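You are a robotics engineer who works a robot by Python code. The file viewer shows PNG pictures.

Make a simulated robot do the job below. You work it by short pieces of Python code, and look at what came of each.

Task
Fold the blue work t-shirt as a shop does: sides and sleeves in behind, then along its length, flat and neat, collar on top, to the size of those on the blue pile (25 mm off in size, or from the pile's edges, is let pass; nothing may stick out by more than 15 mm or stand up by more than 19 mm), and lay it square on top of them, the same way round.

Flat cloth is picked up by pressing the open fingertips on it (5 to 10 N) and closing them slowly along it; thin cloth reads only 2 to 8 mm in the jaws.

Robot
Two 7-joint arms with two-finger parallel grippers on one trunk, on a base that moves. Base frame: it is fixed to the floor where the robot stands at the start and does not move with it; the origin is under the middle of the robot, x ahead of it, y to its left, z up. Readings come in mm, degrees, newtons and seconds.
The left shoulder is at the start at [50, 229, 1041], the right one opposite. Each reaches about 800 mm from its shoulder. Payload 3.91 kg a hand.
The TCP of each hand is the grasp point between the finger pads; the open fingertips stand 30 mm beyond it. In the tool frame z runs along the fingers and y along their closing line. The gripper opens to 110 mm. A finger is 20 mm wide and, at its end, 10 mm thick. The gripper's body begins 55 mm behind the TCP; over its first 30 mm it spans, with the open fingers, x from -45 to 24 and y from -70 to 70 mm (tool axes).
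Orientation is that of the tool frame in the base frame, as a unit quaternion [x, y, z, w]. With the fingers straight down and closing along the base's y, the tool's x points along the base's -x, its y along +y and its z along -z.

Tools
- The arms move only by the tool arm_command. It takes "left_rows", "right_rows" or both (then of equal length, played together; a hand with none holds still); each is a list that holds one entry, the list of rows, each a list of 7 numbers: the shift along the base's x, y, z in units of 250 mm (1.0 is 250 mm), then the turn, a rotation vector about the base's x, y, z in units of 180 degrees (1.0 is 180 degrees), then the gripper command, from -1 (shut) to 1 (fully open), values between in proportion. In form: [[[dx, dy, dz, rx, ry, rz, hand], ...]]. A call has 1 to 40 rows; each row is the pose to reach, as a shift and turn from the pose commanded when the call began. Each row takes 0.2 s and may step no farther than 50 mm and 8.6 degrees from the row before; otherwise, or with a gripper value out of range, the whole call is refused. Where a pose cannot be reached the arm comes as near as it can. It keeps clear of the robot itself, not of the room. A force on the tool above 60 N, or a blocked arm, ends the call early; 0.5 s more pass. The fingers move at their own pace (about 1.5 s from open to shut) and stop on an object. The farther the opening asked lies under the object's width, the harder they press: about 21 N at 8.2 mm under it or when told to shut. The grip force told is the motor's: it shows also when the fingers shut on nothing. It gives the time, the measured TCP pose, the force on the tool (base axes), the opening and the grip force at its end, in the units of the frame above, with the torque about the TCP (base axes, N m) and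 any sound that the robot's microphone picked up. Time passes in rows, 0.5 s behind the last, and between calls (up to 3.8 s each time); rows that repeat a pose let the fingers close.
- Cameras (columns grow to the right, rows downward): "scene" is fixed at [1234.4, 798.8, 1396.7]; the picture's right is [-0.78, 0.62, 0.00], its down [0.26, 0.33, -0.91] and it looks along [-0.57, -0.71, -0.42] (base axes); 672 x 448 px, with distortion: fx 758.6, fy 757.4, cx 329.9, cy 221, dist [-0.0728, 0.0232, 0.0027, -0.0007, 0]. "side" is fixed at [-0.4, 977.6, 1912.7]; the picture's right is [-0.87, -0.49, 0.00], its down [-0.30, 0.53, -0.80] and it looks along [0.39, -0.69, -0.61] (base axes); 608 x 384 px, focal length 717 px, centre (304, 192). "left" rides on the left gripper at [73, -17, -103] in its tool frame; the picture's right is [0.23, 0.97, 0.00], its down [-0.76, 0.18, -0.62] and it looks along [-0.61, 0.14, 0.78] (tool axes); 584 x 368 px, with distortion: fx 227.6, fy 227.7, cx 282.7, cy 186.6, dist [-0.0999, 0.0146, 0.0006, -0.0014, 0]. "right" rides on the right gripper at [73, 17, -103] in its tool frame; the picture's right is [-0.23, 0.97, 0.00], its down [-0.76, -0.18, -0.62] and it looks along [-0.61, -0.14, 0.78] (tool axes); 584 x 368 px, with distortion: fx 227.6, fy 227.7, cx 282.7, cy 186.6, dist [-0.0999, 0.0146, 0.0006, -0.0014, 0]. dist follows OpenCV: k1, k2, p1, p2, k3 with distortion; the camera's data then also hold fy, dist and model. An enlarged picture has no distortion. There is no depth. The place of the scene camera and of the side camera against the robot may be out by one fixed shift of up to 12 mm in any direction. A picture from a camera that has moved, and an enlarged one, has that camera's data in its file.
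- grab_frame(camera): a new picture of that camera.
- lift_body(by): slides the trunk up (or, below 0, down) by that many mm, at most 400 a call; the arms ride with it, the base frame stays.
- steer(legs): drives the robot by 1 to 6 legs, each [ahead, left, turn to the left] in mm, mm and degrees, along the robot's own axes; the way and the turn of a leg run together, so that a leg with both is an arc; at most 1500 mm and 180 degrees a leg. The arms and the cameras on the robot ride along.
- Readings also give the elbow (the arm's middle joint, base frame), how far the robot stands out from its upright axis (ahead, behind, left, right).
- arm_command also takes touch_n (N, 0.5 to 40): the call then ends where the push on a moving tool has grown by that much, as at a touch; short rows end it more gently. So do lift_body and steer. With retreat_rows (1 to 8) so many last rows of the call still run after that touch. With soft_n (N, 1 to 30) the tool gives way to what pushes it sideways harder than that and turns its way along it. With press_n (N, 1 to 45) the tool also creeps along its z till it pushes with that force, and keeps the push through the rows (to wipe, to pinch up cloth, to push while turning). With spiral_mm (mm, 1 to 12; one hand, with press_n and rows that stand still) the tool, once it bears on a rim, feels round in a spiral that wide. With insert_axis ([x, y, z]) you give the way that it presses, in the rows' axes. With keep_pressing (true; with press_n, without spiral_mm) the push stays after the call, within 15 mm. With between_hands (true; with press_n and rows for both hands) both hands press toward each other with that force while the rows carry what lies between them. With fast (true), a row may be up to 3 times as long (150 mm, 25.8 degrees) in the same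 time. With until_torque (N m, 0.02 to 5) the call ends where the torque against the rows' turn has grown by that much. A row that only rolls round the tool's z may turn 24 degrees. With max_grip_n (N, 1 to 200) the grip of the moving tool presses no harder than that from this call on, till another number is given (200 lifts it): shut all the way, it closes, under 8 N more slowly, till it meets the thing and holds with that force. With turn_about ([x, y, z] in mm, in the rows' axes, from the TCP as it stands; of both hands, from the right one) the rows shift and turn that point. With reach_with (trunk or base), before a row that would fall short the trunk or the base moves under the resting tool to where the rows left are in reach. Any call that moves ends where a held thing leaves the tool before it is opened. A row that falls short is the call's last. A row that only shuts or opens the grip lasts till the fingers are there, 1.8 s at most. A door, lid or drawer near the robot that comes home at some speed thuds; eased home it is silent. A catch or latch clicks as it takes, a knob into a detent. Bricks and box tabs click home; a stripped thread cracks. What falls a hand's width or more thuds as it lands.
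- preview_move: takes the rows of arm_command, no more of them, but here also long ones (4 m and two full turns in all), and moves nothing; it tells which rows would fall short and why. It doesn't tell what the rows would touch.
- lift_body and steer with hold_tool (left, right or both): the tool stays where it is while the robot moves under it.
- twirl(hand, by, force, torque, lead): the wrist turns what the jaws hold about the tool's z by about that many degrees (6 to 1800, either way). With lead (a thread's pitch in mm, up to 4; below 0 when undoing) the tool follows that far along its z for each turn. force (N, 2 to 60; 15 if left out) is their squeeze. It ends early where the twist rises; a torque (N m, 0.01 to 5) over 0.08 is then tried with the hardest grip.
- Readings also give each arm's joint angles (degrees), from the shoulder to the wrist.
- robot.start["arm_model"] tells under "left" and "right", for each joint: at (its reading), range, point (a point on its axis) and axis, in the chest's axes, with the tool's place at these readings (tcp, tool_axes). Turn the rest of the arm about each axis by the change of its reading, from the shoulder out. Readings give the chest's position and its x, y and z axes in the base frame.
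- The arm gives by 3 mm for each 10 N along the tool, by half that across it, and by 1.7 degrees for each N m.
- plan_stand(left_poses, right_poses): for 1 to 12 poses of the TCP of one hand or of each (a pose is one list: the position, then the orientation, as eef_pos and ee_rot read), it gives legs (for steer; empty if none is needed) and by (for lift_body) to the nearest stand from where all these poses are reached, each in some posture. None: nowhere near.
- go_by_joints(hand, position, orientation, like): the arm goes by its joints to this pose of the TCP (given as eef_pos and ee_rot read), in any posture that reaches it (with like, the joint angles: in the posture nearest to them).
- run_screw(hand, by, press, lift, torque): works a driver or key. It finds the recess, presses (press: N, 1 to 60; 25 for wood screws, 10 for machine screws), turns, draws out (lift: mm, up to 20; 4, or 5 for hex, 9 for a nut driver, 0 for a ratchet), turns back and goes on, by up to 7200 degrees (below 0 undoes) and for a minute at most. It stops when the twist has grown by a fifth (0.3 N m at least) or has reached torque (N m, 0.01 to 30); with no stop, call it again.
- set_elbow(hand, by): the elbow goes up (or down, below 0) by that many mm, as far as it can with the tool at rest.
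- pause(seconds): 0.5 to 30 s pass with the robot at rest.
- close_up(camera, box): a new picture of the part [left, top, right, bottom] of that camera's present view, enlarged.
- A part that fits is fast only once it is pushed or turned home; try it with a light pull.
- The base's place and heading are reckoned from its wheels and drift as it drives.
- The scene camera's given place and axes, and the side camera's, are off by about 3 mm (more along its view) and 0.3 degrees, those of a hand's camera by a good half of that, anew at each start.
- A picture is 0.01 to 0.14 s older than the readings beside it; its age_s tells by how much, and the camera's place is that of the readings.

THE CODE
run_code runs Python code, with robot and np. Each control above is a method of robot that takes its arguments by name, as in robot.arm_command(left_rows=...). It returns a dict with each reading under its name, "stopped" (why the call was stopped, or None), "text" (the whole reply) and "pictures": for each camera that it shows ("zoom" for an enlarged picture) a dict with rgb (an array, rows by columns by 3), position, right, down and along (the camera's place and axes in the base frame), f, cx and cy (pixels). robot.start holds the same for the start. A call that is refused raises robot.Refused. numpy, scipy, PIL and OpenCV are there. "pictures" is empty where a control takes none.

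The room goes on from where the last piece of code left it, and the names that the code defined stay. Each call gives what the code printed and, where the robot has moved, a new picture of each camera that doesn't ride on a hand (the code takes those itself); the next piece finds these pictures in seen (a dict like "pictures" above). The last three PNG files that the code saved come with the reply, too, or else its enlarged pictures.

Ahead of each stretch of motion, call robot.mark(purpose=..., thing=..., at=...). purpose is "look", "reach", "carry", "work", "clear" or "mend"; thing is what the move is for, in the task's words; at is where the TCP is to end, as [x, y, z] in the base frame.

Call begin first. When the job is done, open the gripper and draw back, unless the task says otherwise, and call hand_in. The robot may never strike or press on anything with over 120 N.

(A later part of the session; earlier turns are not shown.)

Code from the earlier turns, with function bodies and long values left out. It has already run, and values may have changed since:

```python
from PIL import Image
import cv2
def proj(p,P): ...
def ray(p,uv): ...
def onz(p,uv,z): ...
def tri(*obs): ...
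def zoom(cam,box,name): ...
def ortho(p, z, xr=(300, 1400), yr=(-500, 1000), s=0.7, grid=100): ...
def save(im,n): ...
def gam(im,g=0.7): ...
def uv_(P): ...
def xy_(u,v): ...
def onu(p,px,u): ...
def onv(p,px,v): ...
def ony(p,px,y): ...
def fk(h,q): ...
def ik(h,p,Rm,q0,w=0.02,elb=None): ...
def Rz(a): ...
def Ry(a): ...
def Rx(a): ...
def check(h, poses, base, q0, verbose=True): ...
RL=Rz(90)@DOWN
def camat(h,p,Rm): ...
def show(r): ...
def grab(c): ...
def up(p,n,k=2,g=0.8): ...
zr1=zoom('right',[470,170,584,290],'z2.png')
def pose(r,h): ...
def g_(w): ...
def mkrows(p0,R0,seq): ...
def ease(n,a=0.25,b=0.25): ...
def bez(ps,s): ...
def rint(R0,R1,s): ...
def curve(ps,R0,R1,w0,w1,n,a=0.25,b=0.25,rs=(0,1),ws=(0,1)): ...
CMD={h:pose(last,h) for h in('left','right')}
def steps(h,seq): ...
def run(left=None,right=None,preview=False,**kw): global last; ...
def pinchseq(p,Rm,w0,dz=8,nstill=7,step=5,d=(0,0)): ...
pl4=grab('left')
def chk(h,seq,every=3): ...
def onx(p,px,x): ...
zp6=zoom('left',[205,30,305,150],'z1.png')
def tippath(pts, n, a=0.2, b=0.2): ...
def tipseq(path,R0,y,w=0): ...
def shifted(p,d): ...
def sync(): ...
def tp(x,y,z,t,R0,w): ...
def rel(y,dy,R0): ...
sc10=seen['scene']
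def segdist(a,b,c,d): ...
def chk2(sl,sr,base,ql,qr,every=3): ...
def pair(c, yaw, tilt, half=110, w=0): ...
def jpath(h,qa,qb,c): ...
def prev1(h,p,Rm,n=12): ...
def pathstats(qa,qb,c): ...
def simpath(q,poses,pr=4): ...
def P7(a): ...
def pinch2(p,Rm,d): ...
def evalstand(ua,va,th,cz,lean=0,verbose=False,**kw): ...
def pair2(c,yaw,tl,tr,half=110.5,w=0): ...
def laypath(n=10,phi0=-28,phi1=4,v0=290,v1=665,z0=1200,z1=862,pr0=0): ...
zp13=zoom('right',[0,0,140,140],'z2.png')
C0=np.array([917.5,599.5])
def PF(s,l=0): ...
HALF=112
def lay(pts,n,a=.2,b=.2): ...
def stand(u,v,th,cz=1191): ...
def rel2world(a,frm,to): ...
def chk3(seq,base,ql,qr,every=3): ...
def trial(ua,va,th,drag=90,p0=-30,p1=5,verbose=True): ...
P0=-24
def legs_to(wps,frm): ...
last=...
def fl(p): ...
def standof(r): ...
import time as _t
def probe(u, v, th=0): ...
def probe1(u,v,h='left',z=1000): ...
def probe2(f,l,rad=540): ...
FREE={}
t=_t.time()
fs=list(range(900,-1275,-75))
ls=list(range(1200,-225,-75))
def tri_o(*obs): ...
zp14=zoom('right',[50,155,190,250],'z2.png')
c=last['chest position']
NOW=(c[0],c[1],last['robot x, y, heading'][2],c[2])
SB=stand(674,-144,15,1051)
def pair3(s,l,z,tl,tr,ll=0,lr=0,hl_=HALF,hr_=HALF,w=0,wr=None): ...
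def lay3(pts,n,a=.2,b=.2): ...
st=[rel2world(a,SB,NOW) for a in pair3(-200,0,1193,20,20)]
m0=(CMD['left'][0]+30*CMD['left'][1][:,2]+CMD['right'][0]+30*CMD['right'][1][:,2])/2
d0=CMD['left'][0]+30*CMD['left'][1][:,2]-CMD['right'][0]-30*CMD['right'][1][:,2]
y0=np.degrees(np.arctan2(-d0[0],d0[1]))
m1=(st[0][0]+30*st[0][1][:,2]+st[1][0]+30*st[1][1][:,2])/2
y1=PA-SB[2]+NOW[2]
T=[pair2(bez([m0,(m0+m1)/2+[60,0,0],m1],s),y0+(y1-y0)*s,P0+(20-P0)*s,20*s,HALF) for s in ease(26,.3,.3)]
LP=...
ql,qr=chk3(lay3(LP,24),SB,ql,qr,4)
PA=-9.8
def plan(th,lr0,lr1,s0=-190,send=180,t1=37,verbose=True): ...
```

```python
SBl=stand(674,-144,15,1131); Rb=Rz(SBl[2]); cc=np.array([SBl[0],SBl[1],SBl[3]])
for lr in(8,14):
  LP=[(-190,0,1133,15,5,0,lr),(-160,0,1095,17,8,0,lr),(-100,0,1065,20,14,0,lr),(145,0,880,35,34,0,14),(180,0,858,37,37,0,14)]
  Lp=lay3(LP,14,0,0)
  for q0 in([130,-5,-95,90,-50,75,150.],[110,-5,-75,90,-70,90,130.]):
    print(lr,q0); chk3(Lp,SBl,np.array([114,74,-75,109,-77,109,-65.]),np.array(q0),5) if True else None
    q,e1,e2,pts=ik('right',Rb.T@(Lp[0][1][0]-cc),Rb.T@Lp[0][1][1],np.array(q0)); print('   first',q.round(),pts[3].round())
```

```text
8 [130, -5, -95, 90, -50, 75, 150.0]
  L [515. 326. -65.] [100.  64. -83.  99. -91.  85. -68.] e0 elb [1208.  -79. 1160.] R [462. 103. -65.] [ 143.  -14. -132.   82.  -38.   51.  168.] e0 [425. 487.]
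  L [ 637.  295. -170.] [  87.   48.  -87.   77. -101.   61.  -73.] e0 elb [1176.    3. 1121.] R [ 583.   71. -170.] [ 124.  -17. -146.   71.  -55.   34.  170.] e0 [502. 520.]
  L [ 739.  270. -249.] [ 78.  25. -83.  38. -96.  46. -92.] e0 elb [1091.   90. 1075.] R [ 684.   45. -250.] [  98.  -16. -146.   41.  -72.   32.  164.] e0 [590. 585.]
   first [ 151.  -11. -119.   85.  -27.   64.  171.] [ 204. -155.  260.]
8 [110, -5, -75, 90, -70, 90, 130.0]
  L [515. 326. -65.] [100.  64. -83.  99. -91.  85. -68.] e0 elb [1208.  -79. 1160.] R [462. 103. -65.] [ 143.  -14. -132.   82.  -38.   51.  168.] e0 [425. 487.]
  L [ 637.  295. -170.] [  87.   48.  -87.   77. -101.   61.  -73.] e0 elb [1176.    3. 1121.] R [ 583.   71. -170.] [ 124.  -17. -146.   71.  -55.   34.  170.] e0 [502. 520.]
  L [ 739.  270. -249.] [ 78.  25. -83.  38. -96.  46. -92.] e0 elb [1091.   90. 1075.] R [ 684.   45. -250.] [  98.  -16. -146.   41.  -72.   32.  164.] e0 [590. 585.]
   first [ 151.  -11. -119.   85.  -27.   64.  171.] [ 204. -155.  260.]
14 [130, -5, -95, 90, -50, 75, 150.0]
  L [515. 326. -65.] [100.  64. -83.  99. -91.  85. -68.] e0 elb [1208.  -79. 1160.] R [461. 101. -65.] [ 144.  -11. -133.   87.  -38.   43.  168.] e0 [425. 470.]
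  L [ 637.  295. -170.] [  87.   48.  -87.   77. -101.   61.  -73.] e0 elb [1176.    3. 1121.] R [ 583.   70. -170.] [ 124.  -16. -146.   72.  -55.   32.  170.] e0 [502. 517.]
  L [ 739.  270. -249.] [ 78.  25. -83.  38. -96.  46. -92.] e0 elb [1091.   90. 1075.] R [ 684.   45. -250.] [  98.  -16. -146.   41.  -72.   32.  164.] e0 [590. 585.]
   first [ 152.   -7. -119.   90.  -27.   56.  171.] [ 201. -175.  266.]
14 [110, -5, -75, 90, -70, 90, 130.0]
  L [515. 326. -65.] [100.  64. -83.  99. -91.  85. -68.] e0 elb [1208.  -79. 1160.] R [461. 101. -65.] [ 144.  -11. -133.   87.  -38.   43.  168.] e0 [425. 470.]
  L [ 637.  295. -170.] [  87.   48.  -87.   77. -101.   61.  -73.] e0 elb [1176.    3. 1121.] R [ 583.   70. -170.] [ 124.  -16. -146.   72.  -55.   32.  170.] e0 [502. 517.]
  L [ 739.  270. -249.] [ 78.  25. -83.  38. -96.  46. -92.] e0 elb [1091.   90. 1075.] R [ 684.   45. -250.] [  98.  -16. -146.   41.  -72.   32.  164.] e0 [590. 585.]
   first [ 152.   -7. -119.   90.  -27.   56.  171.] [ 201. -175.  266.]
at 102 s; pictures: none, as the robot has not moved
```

```python
YR=9
def pair3(s,l,z,tl,tr,ll=0,lr=0,hl_=HALF,hr_=HALF,w=0,wr=None):
    R=Rz(PA); c=np.r_[PF(s,l),z]; d=R@np.array([0,1.,0])
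    A=R@Ry(-tl)@Rx(ll)@RL; B=R@Rz(YR)@Ry(-tr)@Rx(lr)@RL
    return (c+hl_*d-30*A[:,2],A,w),(c-hr_*d-30*B[:,2],B,w if wr is None else wr)
def plan(th,lr0,lr1,s0=-190,send=180,t1=37,verbose=True):
    SBh=stand(674,-144,th,1191); SBl=SBh[:3]+(1131,)
    stw=pair3(s0,0,1193,15,5,0,lr0); st=[rel2world(a,SBh,NOW) for a in stw]
    m1=(st[0][0]+30*st[0][1][:,2]+st[1][0]+30*st[1][1][:,2])/2; y1=PA-SBh[2]+NOW[2]
    def mk(n):
        T=[]
        for s in ease(n,.3,.3):
            c=bez([m0,(m0+m1)/2+[60,0,0],m1],s); R=Rz(y0+(y1-y0)*s); d=R[:,1]
            A=R@Ry(-(P0+(15-P0)*s))@RL; B=R@Rz(YR*s)@Ry(-5*s)@Rx(lr0*s)@RL
            T.append(((c+HALF*d-30*A[:,2],A,0),(c-HALF*d-30*B[:,2],B,0)))
        return T
    LP=[(s0,0,1133,15,5,0,lr0),(s0+30,0,1095,17,8,0,lr0),(s0+90,0,1065,20,14,0,lr0),(send-35,0,880,t1-2,t1-3,0,lr1),(send,0,858,t1,t1,0,lr1)]
    Lp=lay3(LP,14,0,0); Sl=[pair3(send,0,858,t1,t1,0,lr1,x,HALF,26,0) for x in(80,50,35,20,10,0)]
    full=mk(18)+[tuple((lambda b:(b[0]+[0,0,60],b[1],b[2]))(rel2world(a,SBl,NOW)) for a in x) for x in Lp+Sl]
    print(th,lr0,lr1,end=': '); run([a for a,b in full],[b for a,b in full],preview=True)
    T=mk(30)
    if verbose:
        ql,qr=chk3(T,NOW,np.array(last['left_joint angles']),np.array(last['right_joint angles']),99); chk3(Lp+Sl,SBl,ql,qr,7)
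    return T,SBh,LP
for a in[(15,12,13),(14,12,15),(15,8,10)]: plan(*a)
```

```text
15 12 13: left max step (np.float64(48.7), np.float64(5.0)); right max step (np.float64(45.2), np.float64(3.3)); every row is in reach
  L [390. 356.  31.] [114.  74. -75. 109. -77. 109. -65.] e0 elb [1233. -111. 1238.] R [341. 131.  31.] [ 143.   -3. -106.   86.  -38.   69.  171.] e0 [389. 474.]
  L [ 564.  313. -106.] [ 95.  58. -85.  92. -96.  75. -69.] e0 elb [1199.  -48. 1148.] R [ 512.   87. -106.] [ 129.   -5. -128.   83.  -61.   45.  166.] e0 [452. 485.]
  L [ 739.  270. -249.] [ 78.  25. -84.  38. -96.  46. -92.] e0 elb [1091.   90. 1075.] R [ 685.   43. -250.] [  97.  -12. -141.   44.  -73.   30.  152.] e0 [590. 581.]
  L [ 712.  161. -249.] [  80.   23.  -90.   54. -110.   47.  -65.] e0 elb [1080.   99. 1080.] R [ 685.   43. -250.] [  97.  -12. -141.   43.  -73.   30.  152.] e0 [561. 581.]
14 12 15: left max step (np.float64(49.1), np.float64(4.9)); right max step (np.float64(45.6), np.float64(3.3)); every row is in reach
  L [384. 363.  31.] [114.  75. -75. 109. -76. 110. -65.] e0 elb [1235. -118. 1235.] R [338. 137.  31.] [ 142.   -3. -105.   85.  -39.   70.  171.] e0 [386. 476.]
  L [ 559.  323. -106.] [ 95.  60. -85.  93. -96.  75. -69.] e0 elb [1201.  -48. 1148.] R [ 510.   96. -106.] [ 128.   -5. -126.   82.  -62.   46.  166.] e0 [448. 487.]
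  L [ 734.  283. -249.] [ 78.  27. -84.  40. -97.  45. -90.] e0 elb [1097.   89. 1076.] R [ 684.   54. -250.] [  96.  -11. -138.   43.  -73.   29.  149.] e0 [587. 583.]
  L [ 709.  174. -249.] [  80.   24.  -90.   56. -111.   47.  -64.] e0 elb [1084.  100. 1080.] R [ 684.   54. -250.] [  96.  -11. -138.   43.  -73.   29.  149.] e0 [557. 583.]
15 8 10: left max step (np.float64(48.7), np.float64(5.0)); right max step (np.float64(45.3), np.float64(3.3)); every row is in reach
  L [390. 356.  31.] [114.  74. -75. 109. -77. 109. -65.] e0 elb [1233. -111. 1238.] R [341. 133.  32.] [ 143.   -6. -106.   82.  -38.   74.  171.] e0 [389. 486.]
  L [ 564.  313. -106.] [ 95.  58. -85.  92. -96.  75. -69.] e0 elb [1199.  -48. 1148.] R [ 512.   89. -105.] [ 129.   -7. -127.   80.  -61.   50.  167.] e0 [452. 493.]
  L [ 739.  270. -249.] [ 78.  25. -84.  38. -96.  46. -92.] e0 elb [1091.   90. 1075.] R [ 685.   45. -249.] [  96.  -13. -141.   41.  -74.   34.  153.] e0 [590. 586.]
  L [ 712.  161. -249.] [  80.   23.  -90.   54. -110.   47.  -65.] e0 elb [1080.   99. 1080.] R [ 685.   45. -249.] [  96.  -13. -141.   41.  -74.   34.  153.] e0 [561. 586.]
at 102 s; pictures: scene, side
```

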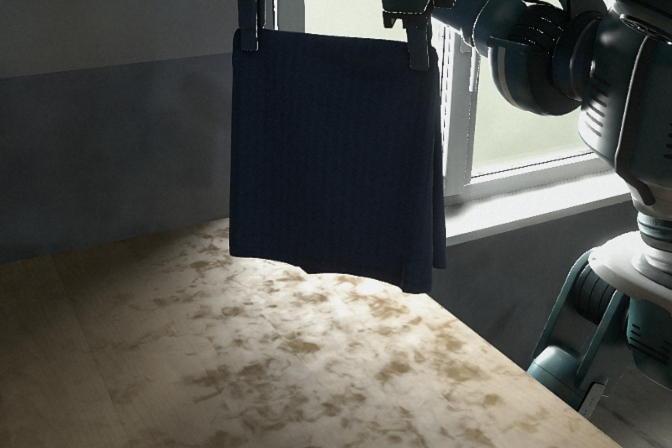

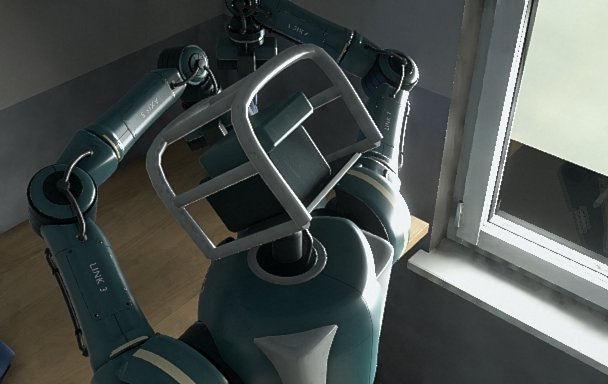

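```python
T,SBh,LP=plan(14.5,11,14,verbose=False)
sl=[a for a,b in T]; sr=[b for a,b in T]
legs=legs_to([SBh],NOW); print(legs)
robot.mark(purpose='carry',thing='blue work t-shirt',at=[float(x) for x in pair3(180,0,858,37,37)[0][0]])
r=run(sl,sr)
if r['stopped'] is None:
    last=robot.steer(legs=legs); show(last); sync()
pl15=grab('left'); pr15=grab('right'); up(pl15,'l.png'); up(pr15,'r.png')
```

```text
14.5 11 14: left max step (np.float64(48.9), np.float64(4.9)); right max step (np.float64(45.4), np.float64(3.3)); every row is in reach
[[49.6, -34.9, 8.3]]
left max step (np.float64(29.3), np.float64(3.0)); right max step (np.float64(27.2), np.float64(2.0)); 
time 107.9 | stopped None | left_eef_pos [744.0, 722.3, 1221.3] | right_eef_pos [678.5, 501.2, 1221.8] | left_contact_force [-0.5, -0.5, -0.9] | right_contact_force [0.3, -0.2, -1.0] | left_grip_width 7.3 | right_grip_width 7.8 | left_finger_force 18.1 | right_finger_force 16.0 | left_joint angles [121.4, 74.9, -84.0, 109.0, -75.1, 107.4, -65.2] | right_joint angles [144.8, -4.4, -107.7, 84.7, -35.3, 69.1, 169.1] | robot x, y, heading [324.5, 393.8, -4.7] | chest position [328.8, 395.4, 1191.0] | 
elbows uv [1234.3 -121.6 1245. ] [ 539.5   51.9 1439. ]
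  + left joints allow a turn about the tool's z of [100.0, -240.0]
  + right joints allow a turn about the tool's z of [10.0, -360.0]
  + stops so far 2
time 109.4 | stopped None | left_eef_pos [741.2, 744.5, 1221.4] | right_eef_pos [708.9, 516.8, 1221.9] | left_contact_force [0.1, -0.5, -0.7] | right_contact_force [0.4, -0.3, -1.0] | left_grip_width 7.3 | right_grip_width 7.8 | left_finger_force 18.4 | right_finger_force 15.3 | left_joint angles [121.4, 74.9, -84.0, 109.0, -75.1, 107.5, -65.3] | right_joint angles [144.9, -4.6, -107.7, 84.6, -35.3, 69.1, 169.5] | robot x, y, heading [382.9, 360.1, 3.6] | chest position [378.3, 360.5, 1190.9] | 
elbows uv [1214.5 -145.4 1245. ] [ 552.9  126.7 1438.8]
  + stops so far 2
at 110 s; pictures: scene, side, l.png, r.png
```

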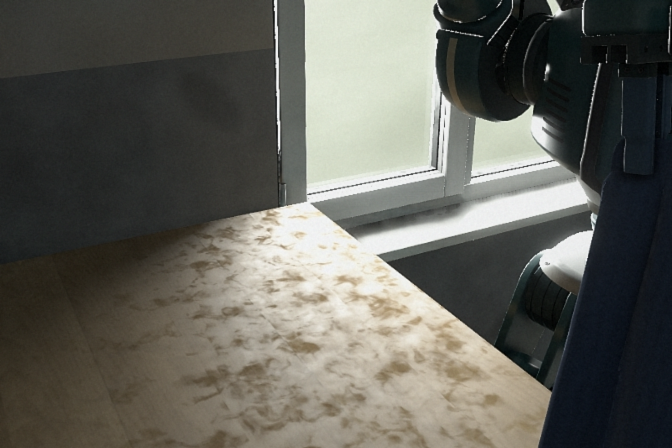

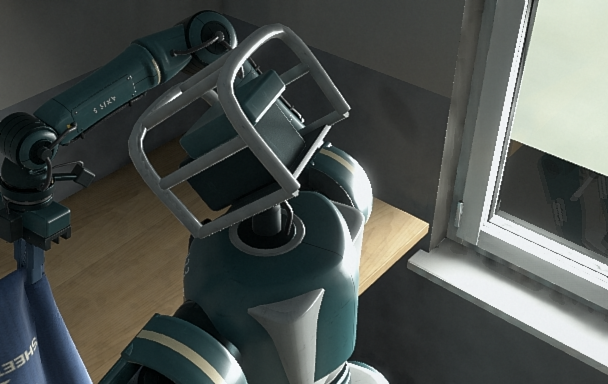

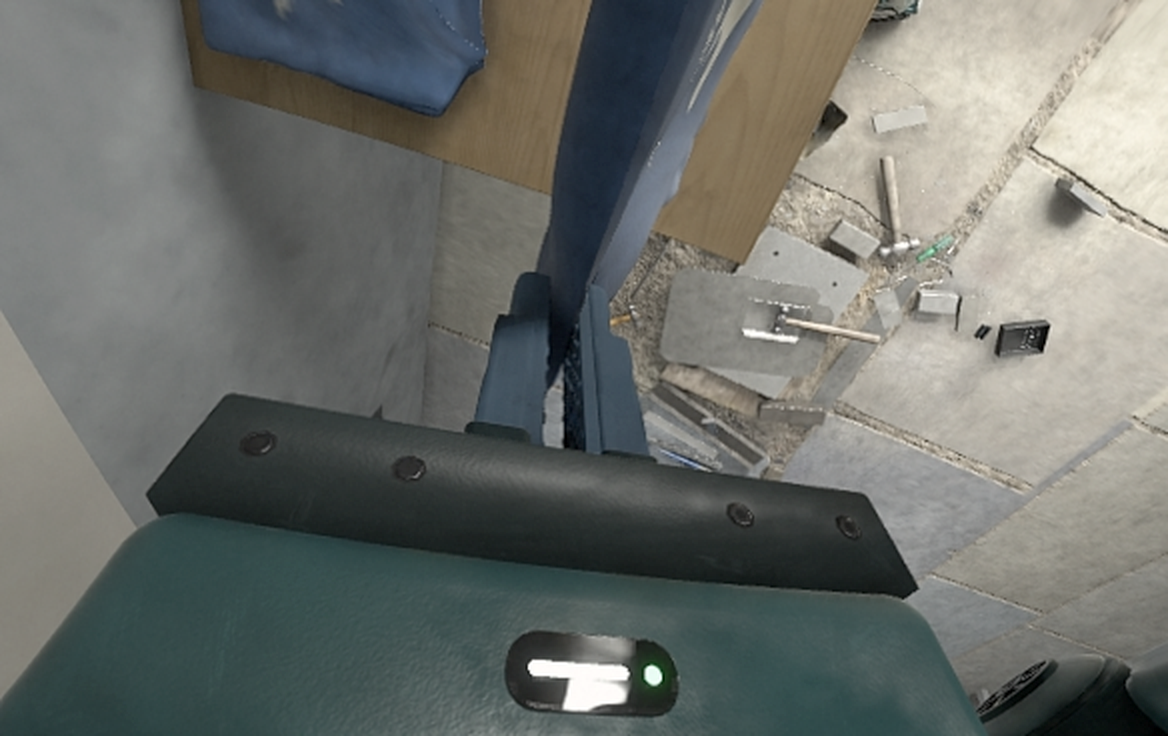

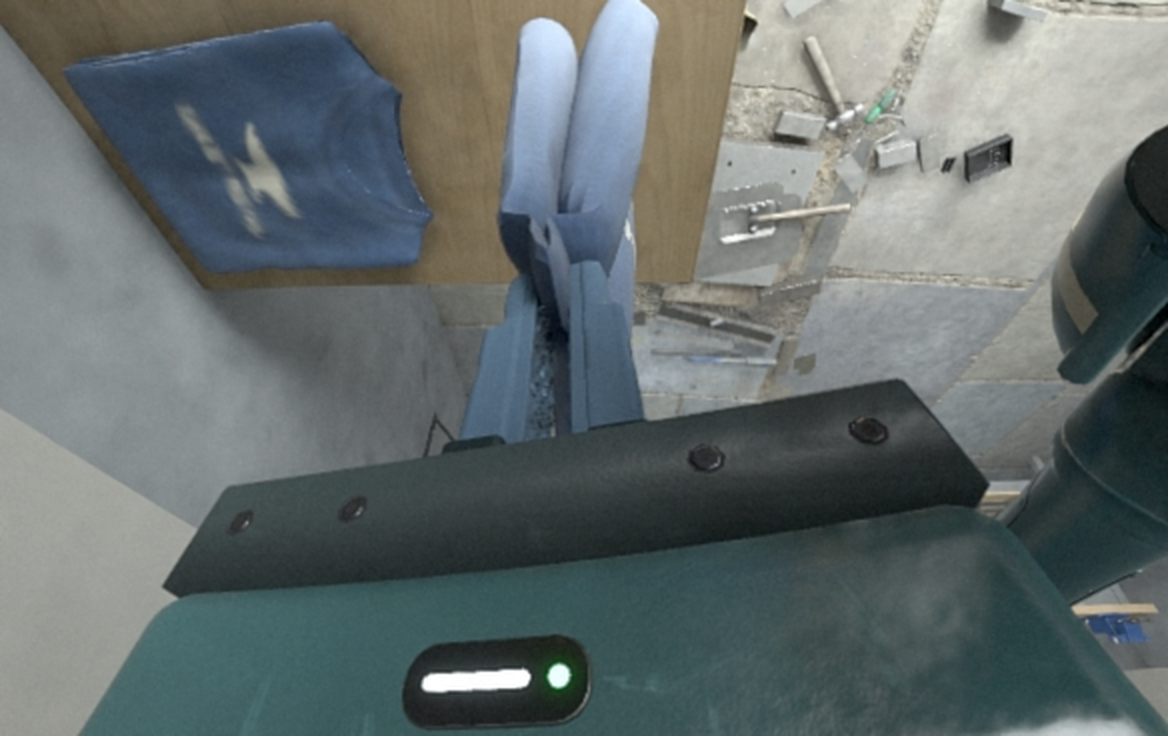

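```python
def orthoP(p,z,sr=(-60,420),lr=(-210,210),k=2,grid=50):
    q=dict(p); R=Rz(-PA); q['position']=R@(p['position']-np.r_[C0,0])
    for a in('right','down','along'): q[a]=R@p[a]
    return ortho(q,z,xr=sr,yr=lr,s=k,grid=grid)
def toP(X): X=np.array(X,float); return Rz(-PA)@(X-np.r_[C0,0])
zp15=zoom('right',[20,0,230,150],'z2.png')
save(gam(orthoP(zp15,828)),'o1.png'); save(gam(orthoP(pl15,828)),'o2.png')
print('neck R',toP(onz(pr15,(200,47),821)),'neck L',toP(onz(pr15,(215.5,108),821)),'neck L (left cam)',toP(onz(pl15,(243,27),821)))
X,e=tri((pr15,(103,144.5)),(pl15,(97.5,43.5))); print('table far-left corner',toP(X),e)
X,e=tri((pr15,(347,141)),(pl15,(371,132))); print('table near-left corner',X,toP(X),e)
print('hem R',toP(onz(pr15,(268,12),896)),'shoulder R',toP(onz(pr15,(315,4),888)))
```

```text
neck R [ -6.1 -67.1 821. ] neck L [  0.8  73.4 821. ] neck L (left cam) [ -0.7  78.4 821. ]
table far-left corner [451.1 205.4 770.5] [array([-0.5,  0.2]), array([0.7, 0.1])]
table near-left corner [625.  863.2 793.4] [-333.1  210.   793.4] [array([-1.1, -0.1]), array([1.3, 0.4])]
hem R [-157.9 -131.3  896. ] shoulder R [-229.6 -136.8  888. ]
at 112 s; pictures: z2.png, o1.png, o2.png
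```

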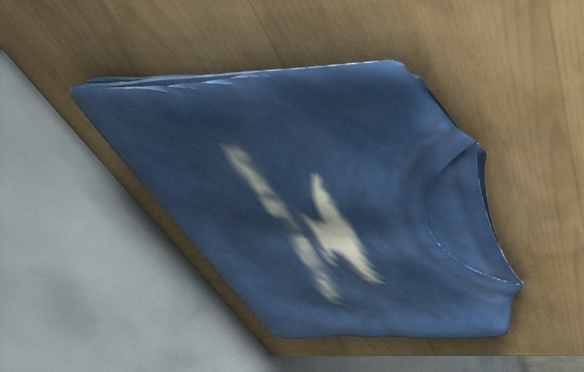

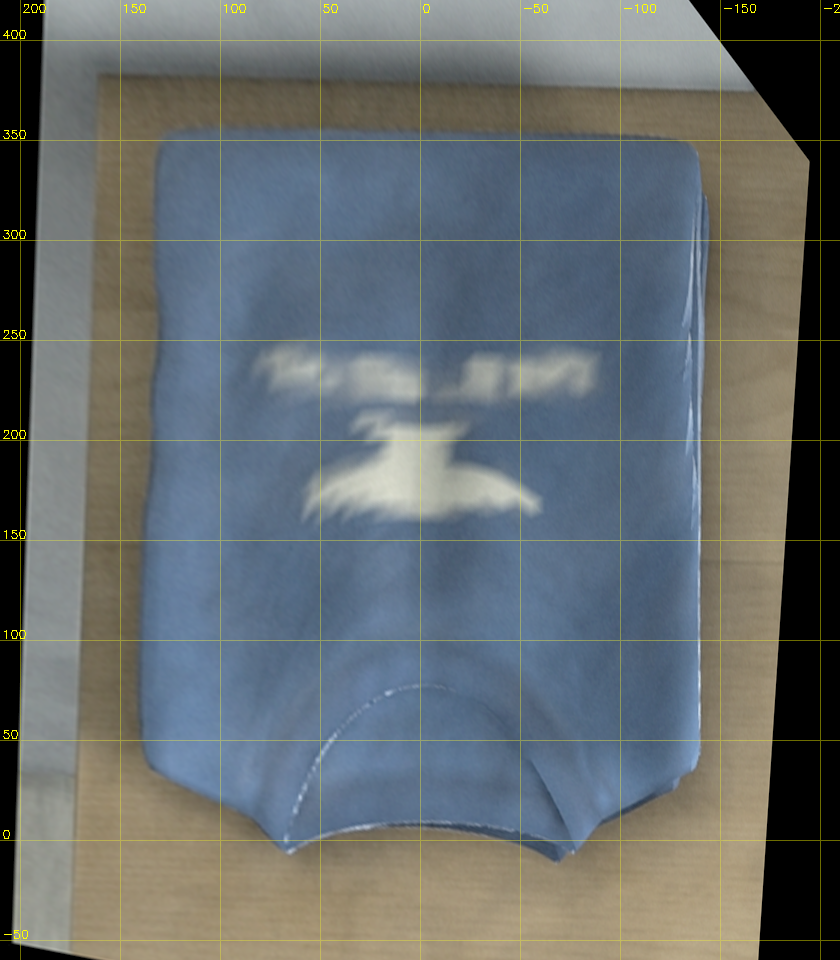

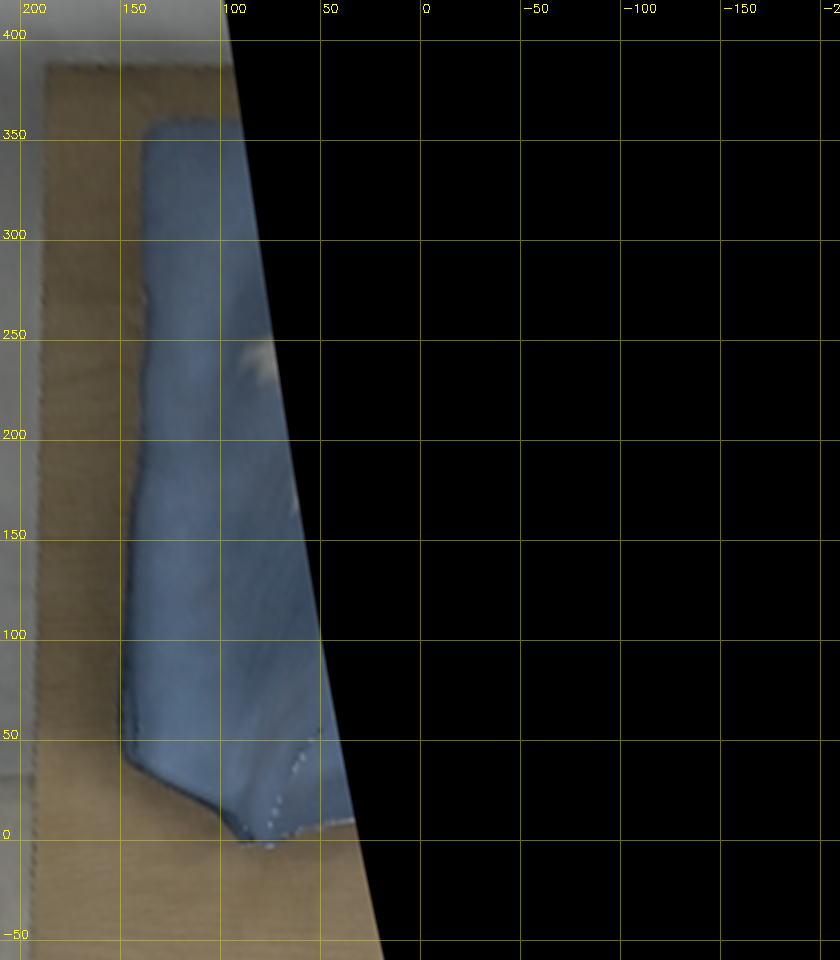

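```python
robot.mark(purpose='carry',thing='blue work t-shirt',at=[float(x) for x in pair3(180,0,858,37,37)[0][0]])
last=robot.lift_body(by=-55); show(last); sync()
tips={h:toP(CMD[h][0]+30*CMD[h][1][:,2]) for h in CMD}; print(tips)
mm=(tips['left']+tips['right'])/2
LP=[(mm[0],mm[1],mm[2],15,5,0,11),(-160,0,1097,17,8,0,11),(-100,0,1065,20,14,0,11),(145,0,882,35,34,0,14),(178,0,860,37,37,0,14)]
Lp=lay3(LP,32)
sl=[a for a,b in Lp]; sr=[b for a,b in Lp]
if 'every row' in run(sl,sr,preview=True):
    run(sl,sr)
    pl16=grab('left'); pr16=grab('right'); up(pl16,'l.png'); up(pr16,'r.png')
```

```text
time 113.2 | stopped None | left_eef_pos [740.6, 744.7, 1167.3] | right_eef_pos [708.7, 516.7, 1167.5] | left_contact_force [-0.5, -0.3, -1.1] | right_contact_force [-0.1, -0.5, -0.8] | left_grip_width 7.3 | right_grip_width 7.8 | left_finger_force 18.2 | right_finger_force 15.5 | left_joint angles [121.4, 74.8, -83.8, 108.8, -75.1, 107.7, -65.3] | right_joint angles [144.8, -4.5, -107.7, 84.4, -35.3, 69.3, 169.5] | robot x, y, heading [383.1, 359.9, 3.6] | chest position [378.0, 360.4, 1135.7] | 
elbows uv [1214.6 -144.4 1189.8] [ 552.8  126.8 1384.2]
  + stops so far 2
{'left': array([-191.3,  113. , 1138.3]), 'right': array([-190. , -111.1, 1138.2])}
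left max step (np.float64(18.4), np.float64(0.9)); right max step (np.float64(18.0), np.float64(1.7)); every row is in reach
left max step (np.float64(18.4), np.float64(0.9)); right max step (np.float64(18.0), np.float64(1.7)); 
time 120.9 | stopped None | left_eef_pos [1093.1, 682.2, 884.1] | right_eef_pos [1057.0, 451.4, 882.8] | left_contact_force [-1.4, -0.1, 0.1] | right_contact_force [-0.6, 0.1, 0.6] | left_grip_width 7.3 | right_grip_width 7.7 | left_finger_force 18.4 | right_finger_force 15.2 | left_joint angles [80.3, 27.3, -90.7, 40.8, -91.9, 43.0, -89.8] | right_joint angles [91.8, -7.0, -125.0, 43.7, -90.8, 35.1, 153.2] | robot x, y, heading [383.1, 359.9, 3.6] | chest position [378.0, 360.3, 1134.8] | 
elbows uv [1099.4   87.7 1087.2] [ 593.9  244.  1132.9]
  + left joints allow a turn about the tool's z of [80.0, -260.0]
  + right joints allow a turn about the tool's z of [20.0, -320.0]
  + stops so far 2
at 121 s; pictures: scene, side, l.png, r.png
```

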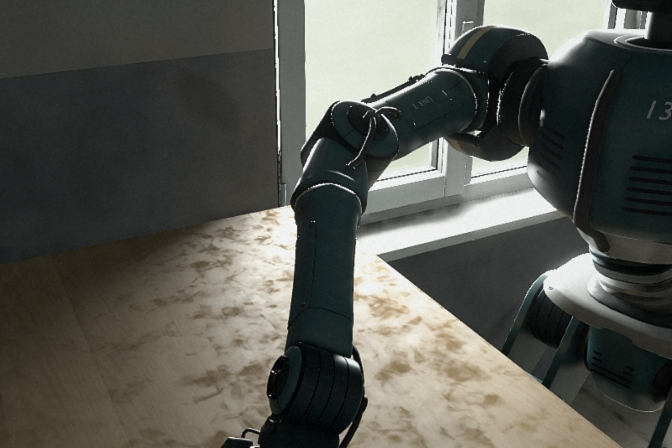

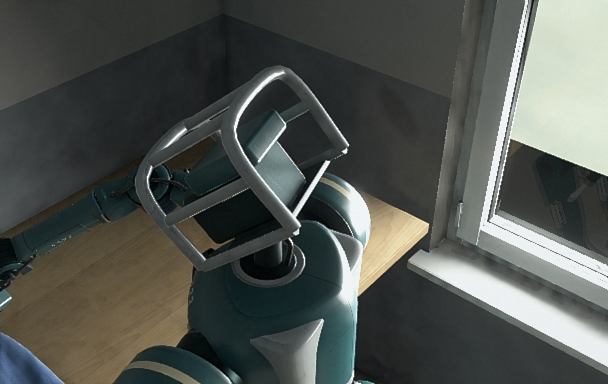

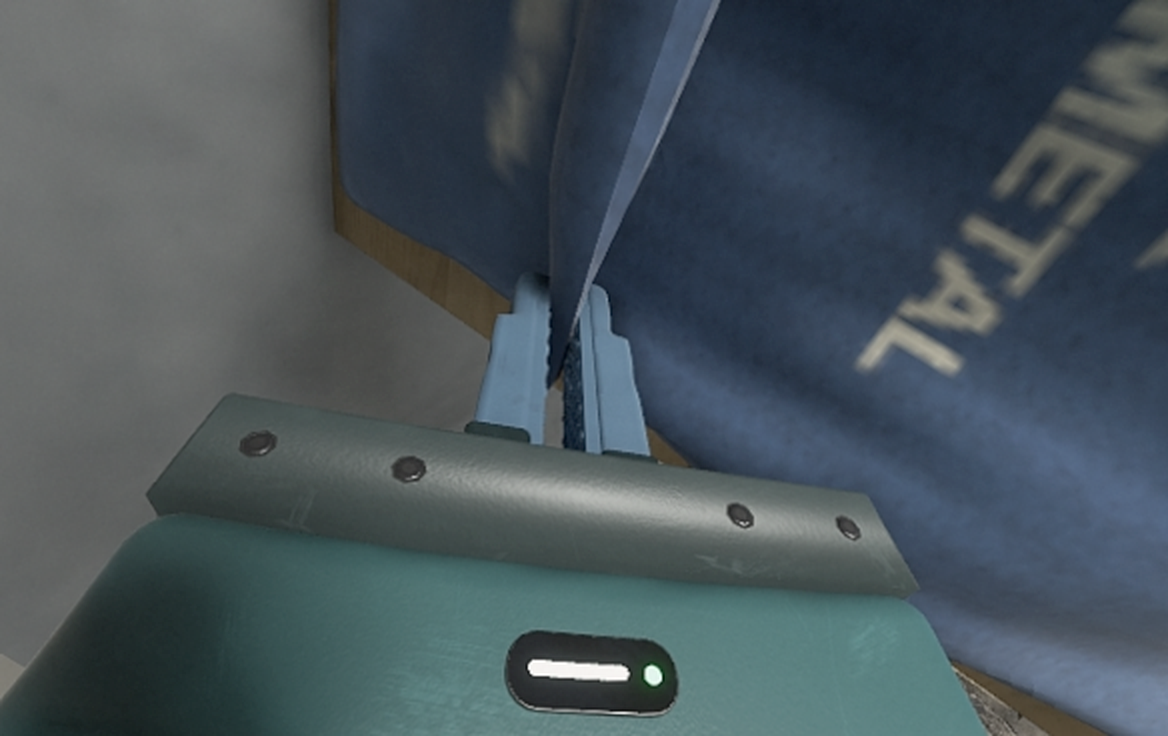

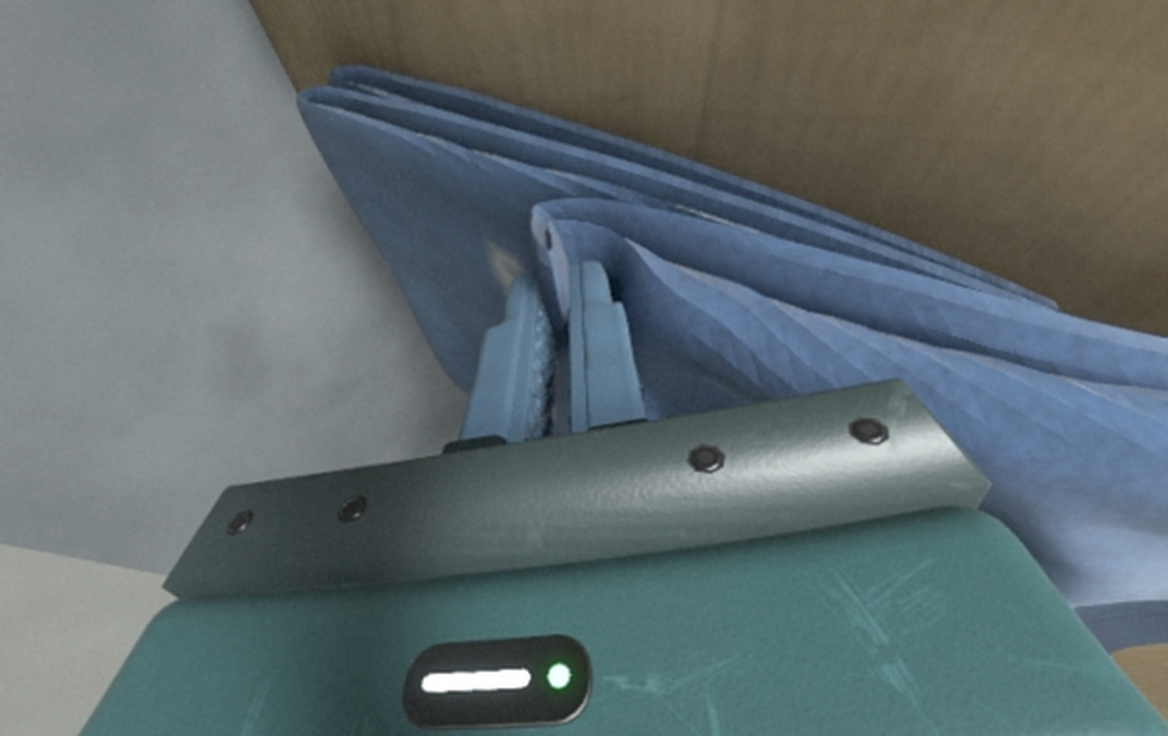

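```python
def box(lo,hi,n=6): 
    g=np.meshgrid(*[np.linspace(a,b,n) for a,b in zip(lo,hi)],indexing='ij'); return np.stack([x.ravel() for x in g],1)
def cyl(r,z0,z1): return np.array([[r*np.cos(a),r*np.sin(a),z] for a in np.linspace(0,6.28,24) for z in np.linspace(z0,z1,5)])
Cc=np.array([[0.23,0.97,0],[-0.76,0.18,-0.62],[-0.61,0.14,0.78]]).T
camL=box((-24,-24,-30),(24,24,2))@Cc.T+[73,-17,-103]
bodyR=np.vstack([box((-25,-70,-130),(25,70,-55),9),box((-48,-25,-115),(-24,25,-58)),cyl(46,-130,-190),cyl(60,-170,-240)])
# overlay the model on an earlier scene picture to verify it
p_=np.array([672.3,374.5,919.7]); R_=Ry(-7)@RL
im=np.array(Image.fromarray(gam(sc10['rgb'],0.5)).resize((2016,1344),Image.LANCZOS))
for P,col in((camL,(255,0,0)),(box((-48,-25,-115),(-24,25,-58),3),(0,255,0)),(cyl(46,-130,-190),(255,255,0))):
    for q in proj(sc10,P@R_.T+p_)*3+1: cv2.circle(im,tuple(int(v) for v in q),1,col,-1)
save(im[450:1250,1200:1800],'z1.png')
pr_,Rr_=pose(last,'right')
for l in(30,20,10,5,0):
    a=pair3(178,0,860,37,37,0,14,l)[0]
    A=camL@a[1].T+a[0]; B=bodyR@Rr_.T+pr_
    print(l,np.min(np.linalg.norm(A[:,None]-B[None],axis=2)).round(1))
```

```text
30 25.0
20 16.3
10 6.5
5 2.3
0 3.2
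at 121 s; pictures: z1.png
```

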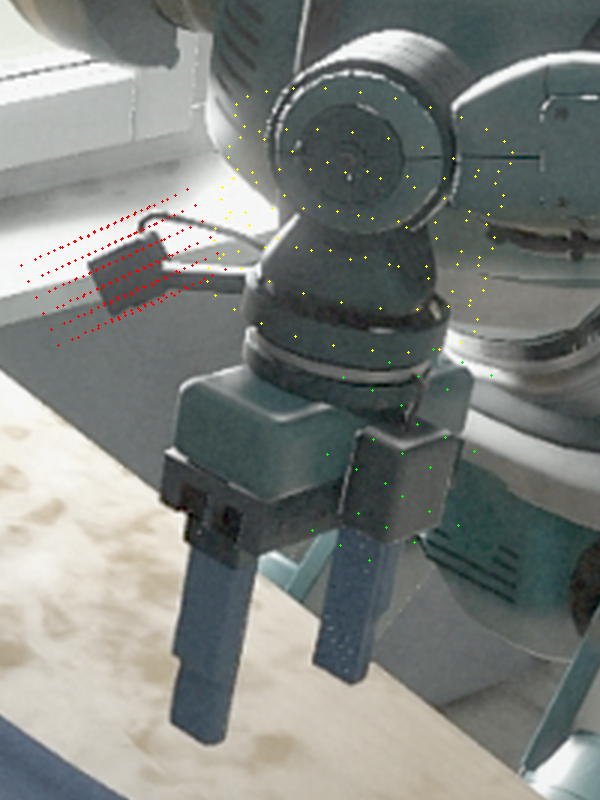

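```python
RLt=pair3(178,0,860,37,37)[0][1]
upv=Rz(PA)@np.array([np.cos(np.radians(37)),0,np.sin(np.radians(37))])
def Lp_(l,sh,w): return (pair3(178,0,860,37,37,0,14,l)[0][0]+sh*upv,RLt,w)
sl=[Lp_(112,2,26),Lp_(112,4,26)]+[Lp_(112-107*e,4,26) for e in ease(10,.3,.3)]+[Lp_(5,2,26),Lp_(5,0,0),Lp_(5,0,0),Lp_(5,0,0),Lp_(5,0,0)]
if 'every row' in run(sl,None,preview=True):
    robot.mark(purpose='reach',thing='blue work t-shirt',at=sl[-1][0].tolist())
    run(sl,None)
    pl17=grab('left'); pr17=grab('right'); up(pl17,'l.png'); up(pr17,'r.png')
```

```text
left max step (np.float64(15.3), 0); every row is in reach
left max step (np.float64(15.3), 0); 
time 124.7 | stopped None | left_eef_pos [1076.0, 577.5, 883.8] | right_eef_pos [1056.8, 451.5, 882.8] | left_contact_force [-1.2, 0.2, -0.1] | right_contact_force [-0.5, -0.6, 0.6] | left_grip_width 7.8 | right_grip_width 7.7 | left_finger_force 17.4 | right_finger_force 14.9 | left_joint angles [83.0, 24.0, -97.1, 55.1, -105.0, 43.6, -64.1] | right_joint angles [91.9, -7.0, -125.1, 43.7, -90.8, 35.1, 153.2] | robot x, y, heading [383.1, 359.9, 3.6] | chest position [377.9, 360.3, 1134.8] | 
elbows uv [1085.5   99.6 1096.9] [ 593.9  244.  1132.9]
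  + left_mean force [-0.27, 0.77, 0.8]
  + right_mean force [-0.54, -0.6, 0.56]
  + left joints allow a turn about the tool's z of [110.0, -240.0]
  + stops so far 2
at 125 s; pictures: scene, side, l.png, r.png
```

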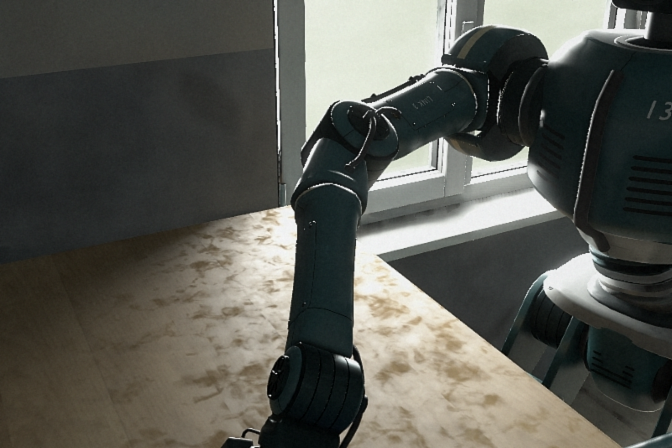

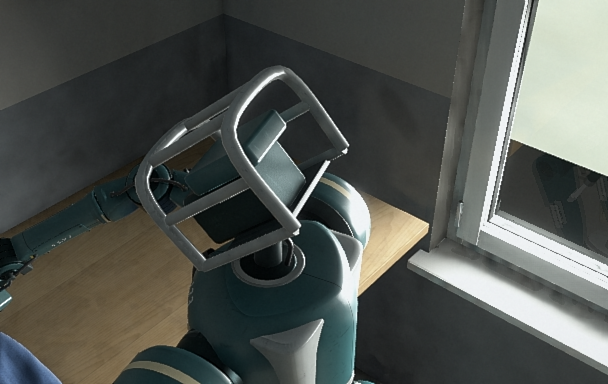

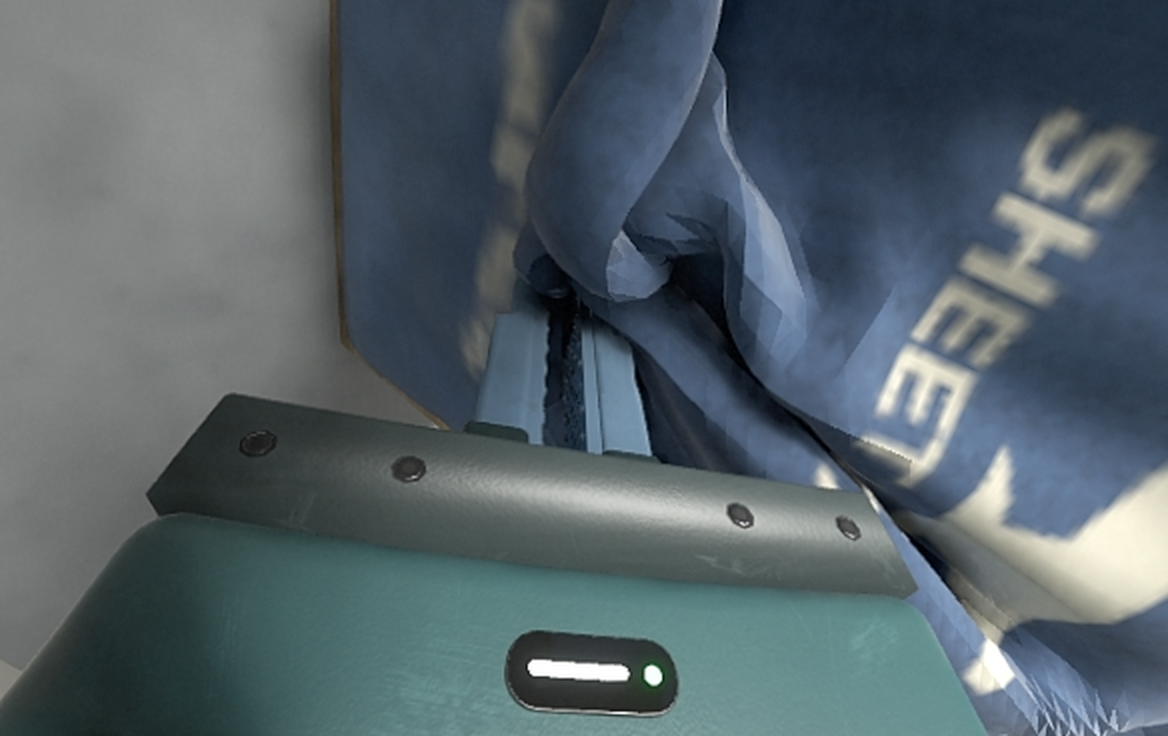

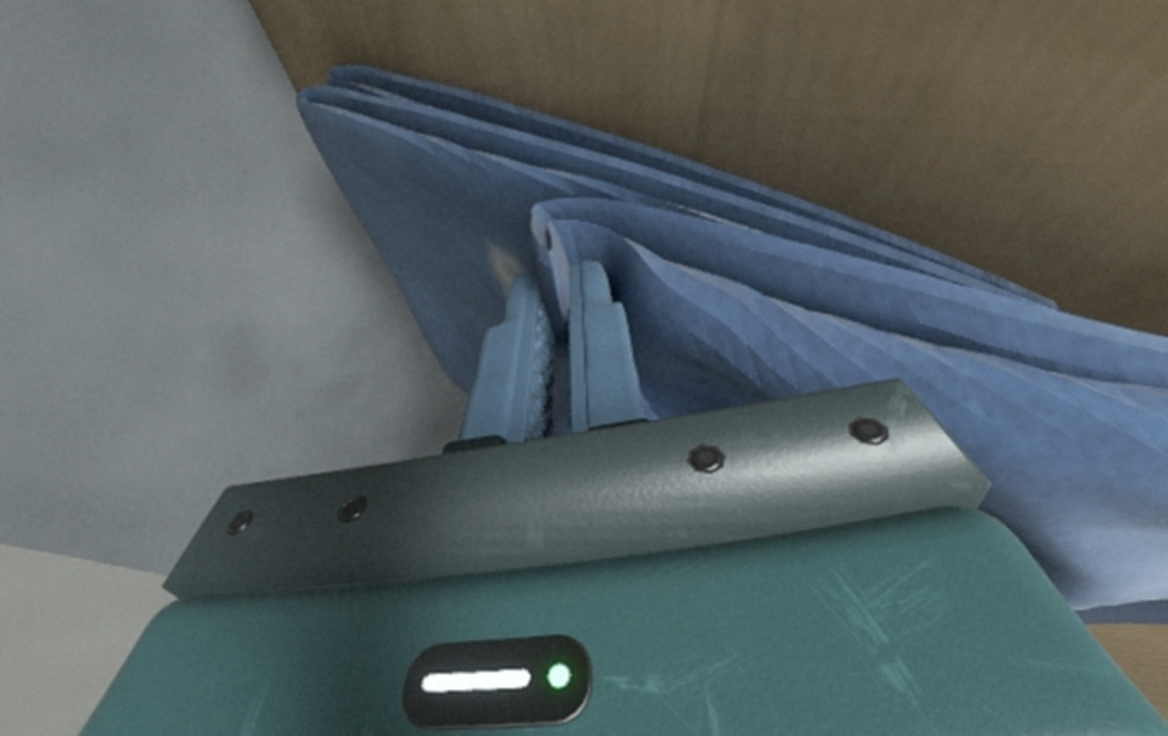

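```python
sl=[Lp_(5+107*e,2*np.sin(np.pi*e),0) for e in ease(14,.2,.3)]
robot.mark(purpose='mend',thing='blue work t-shirt',at=sl[-1][0].tolist())
r=run(sl,None,touch_n=3.5)
print(toP(CMD['left'][0]+30*CMD['left'][1][:,2]))
pl18=grab('left'); pr18=grab('right'); up(pl18,'l.png'); up(pr18,'r.png')
```

```text
left max step (np.float64(10.2), 0); 
time 129.7 | stopped stopped in row 13 (left hand): the force on the tool changed by as much as was asked; the commanded pose now lies on the row's line, as far along as the tool got | left_eef_pos [1091.9, 669.8, 884.7] | right_eef_pos [1056.5, 452.4, 882.8] | left_contact_force [-1.2, -1.7, 0.5] | right_contact_force [0.5, 1.2, 0.2] | left_grip_width 7.5 | right_grip_width 7.5 | left_finger_force 17.4 | right_finger_force 15.2 | left_joint angles [80.4, 27.1, -90.6, 42.5, -93.2, 43.3, -87.5] | right_joint angles [91.9, -7.1, -125.1, 43.7, -90.9, 35.1, 153.4] | robot x, y, heading [383.1, 359.9, 3.6] | chest position [378.1, 360.3, 1134.8] | 
elbows uv [1098.6   88.  1087. ] [ 594.8  243.7 1132.9]
  + left joints allow a turn about the tool's z of [80.0, -260.0]
  + stops so far 2
  + stopped in row 13 (left hand) the force on the tool changed by as much as was asked; the commanded pose now lies on the row's line, as far along as the tool got
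[178.   98.6 860.8]
at 130 s; pictures: scene, side, l.png, r.png
```

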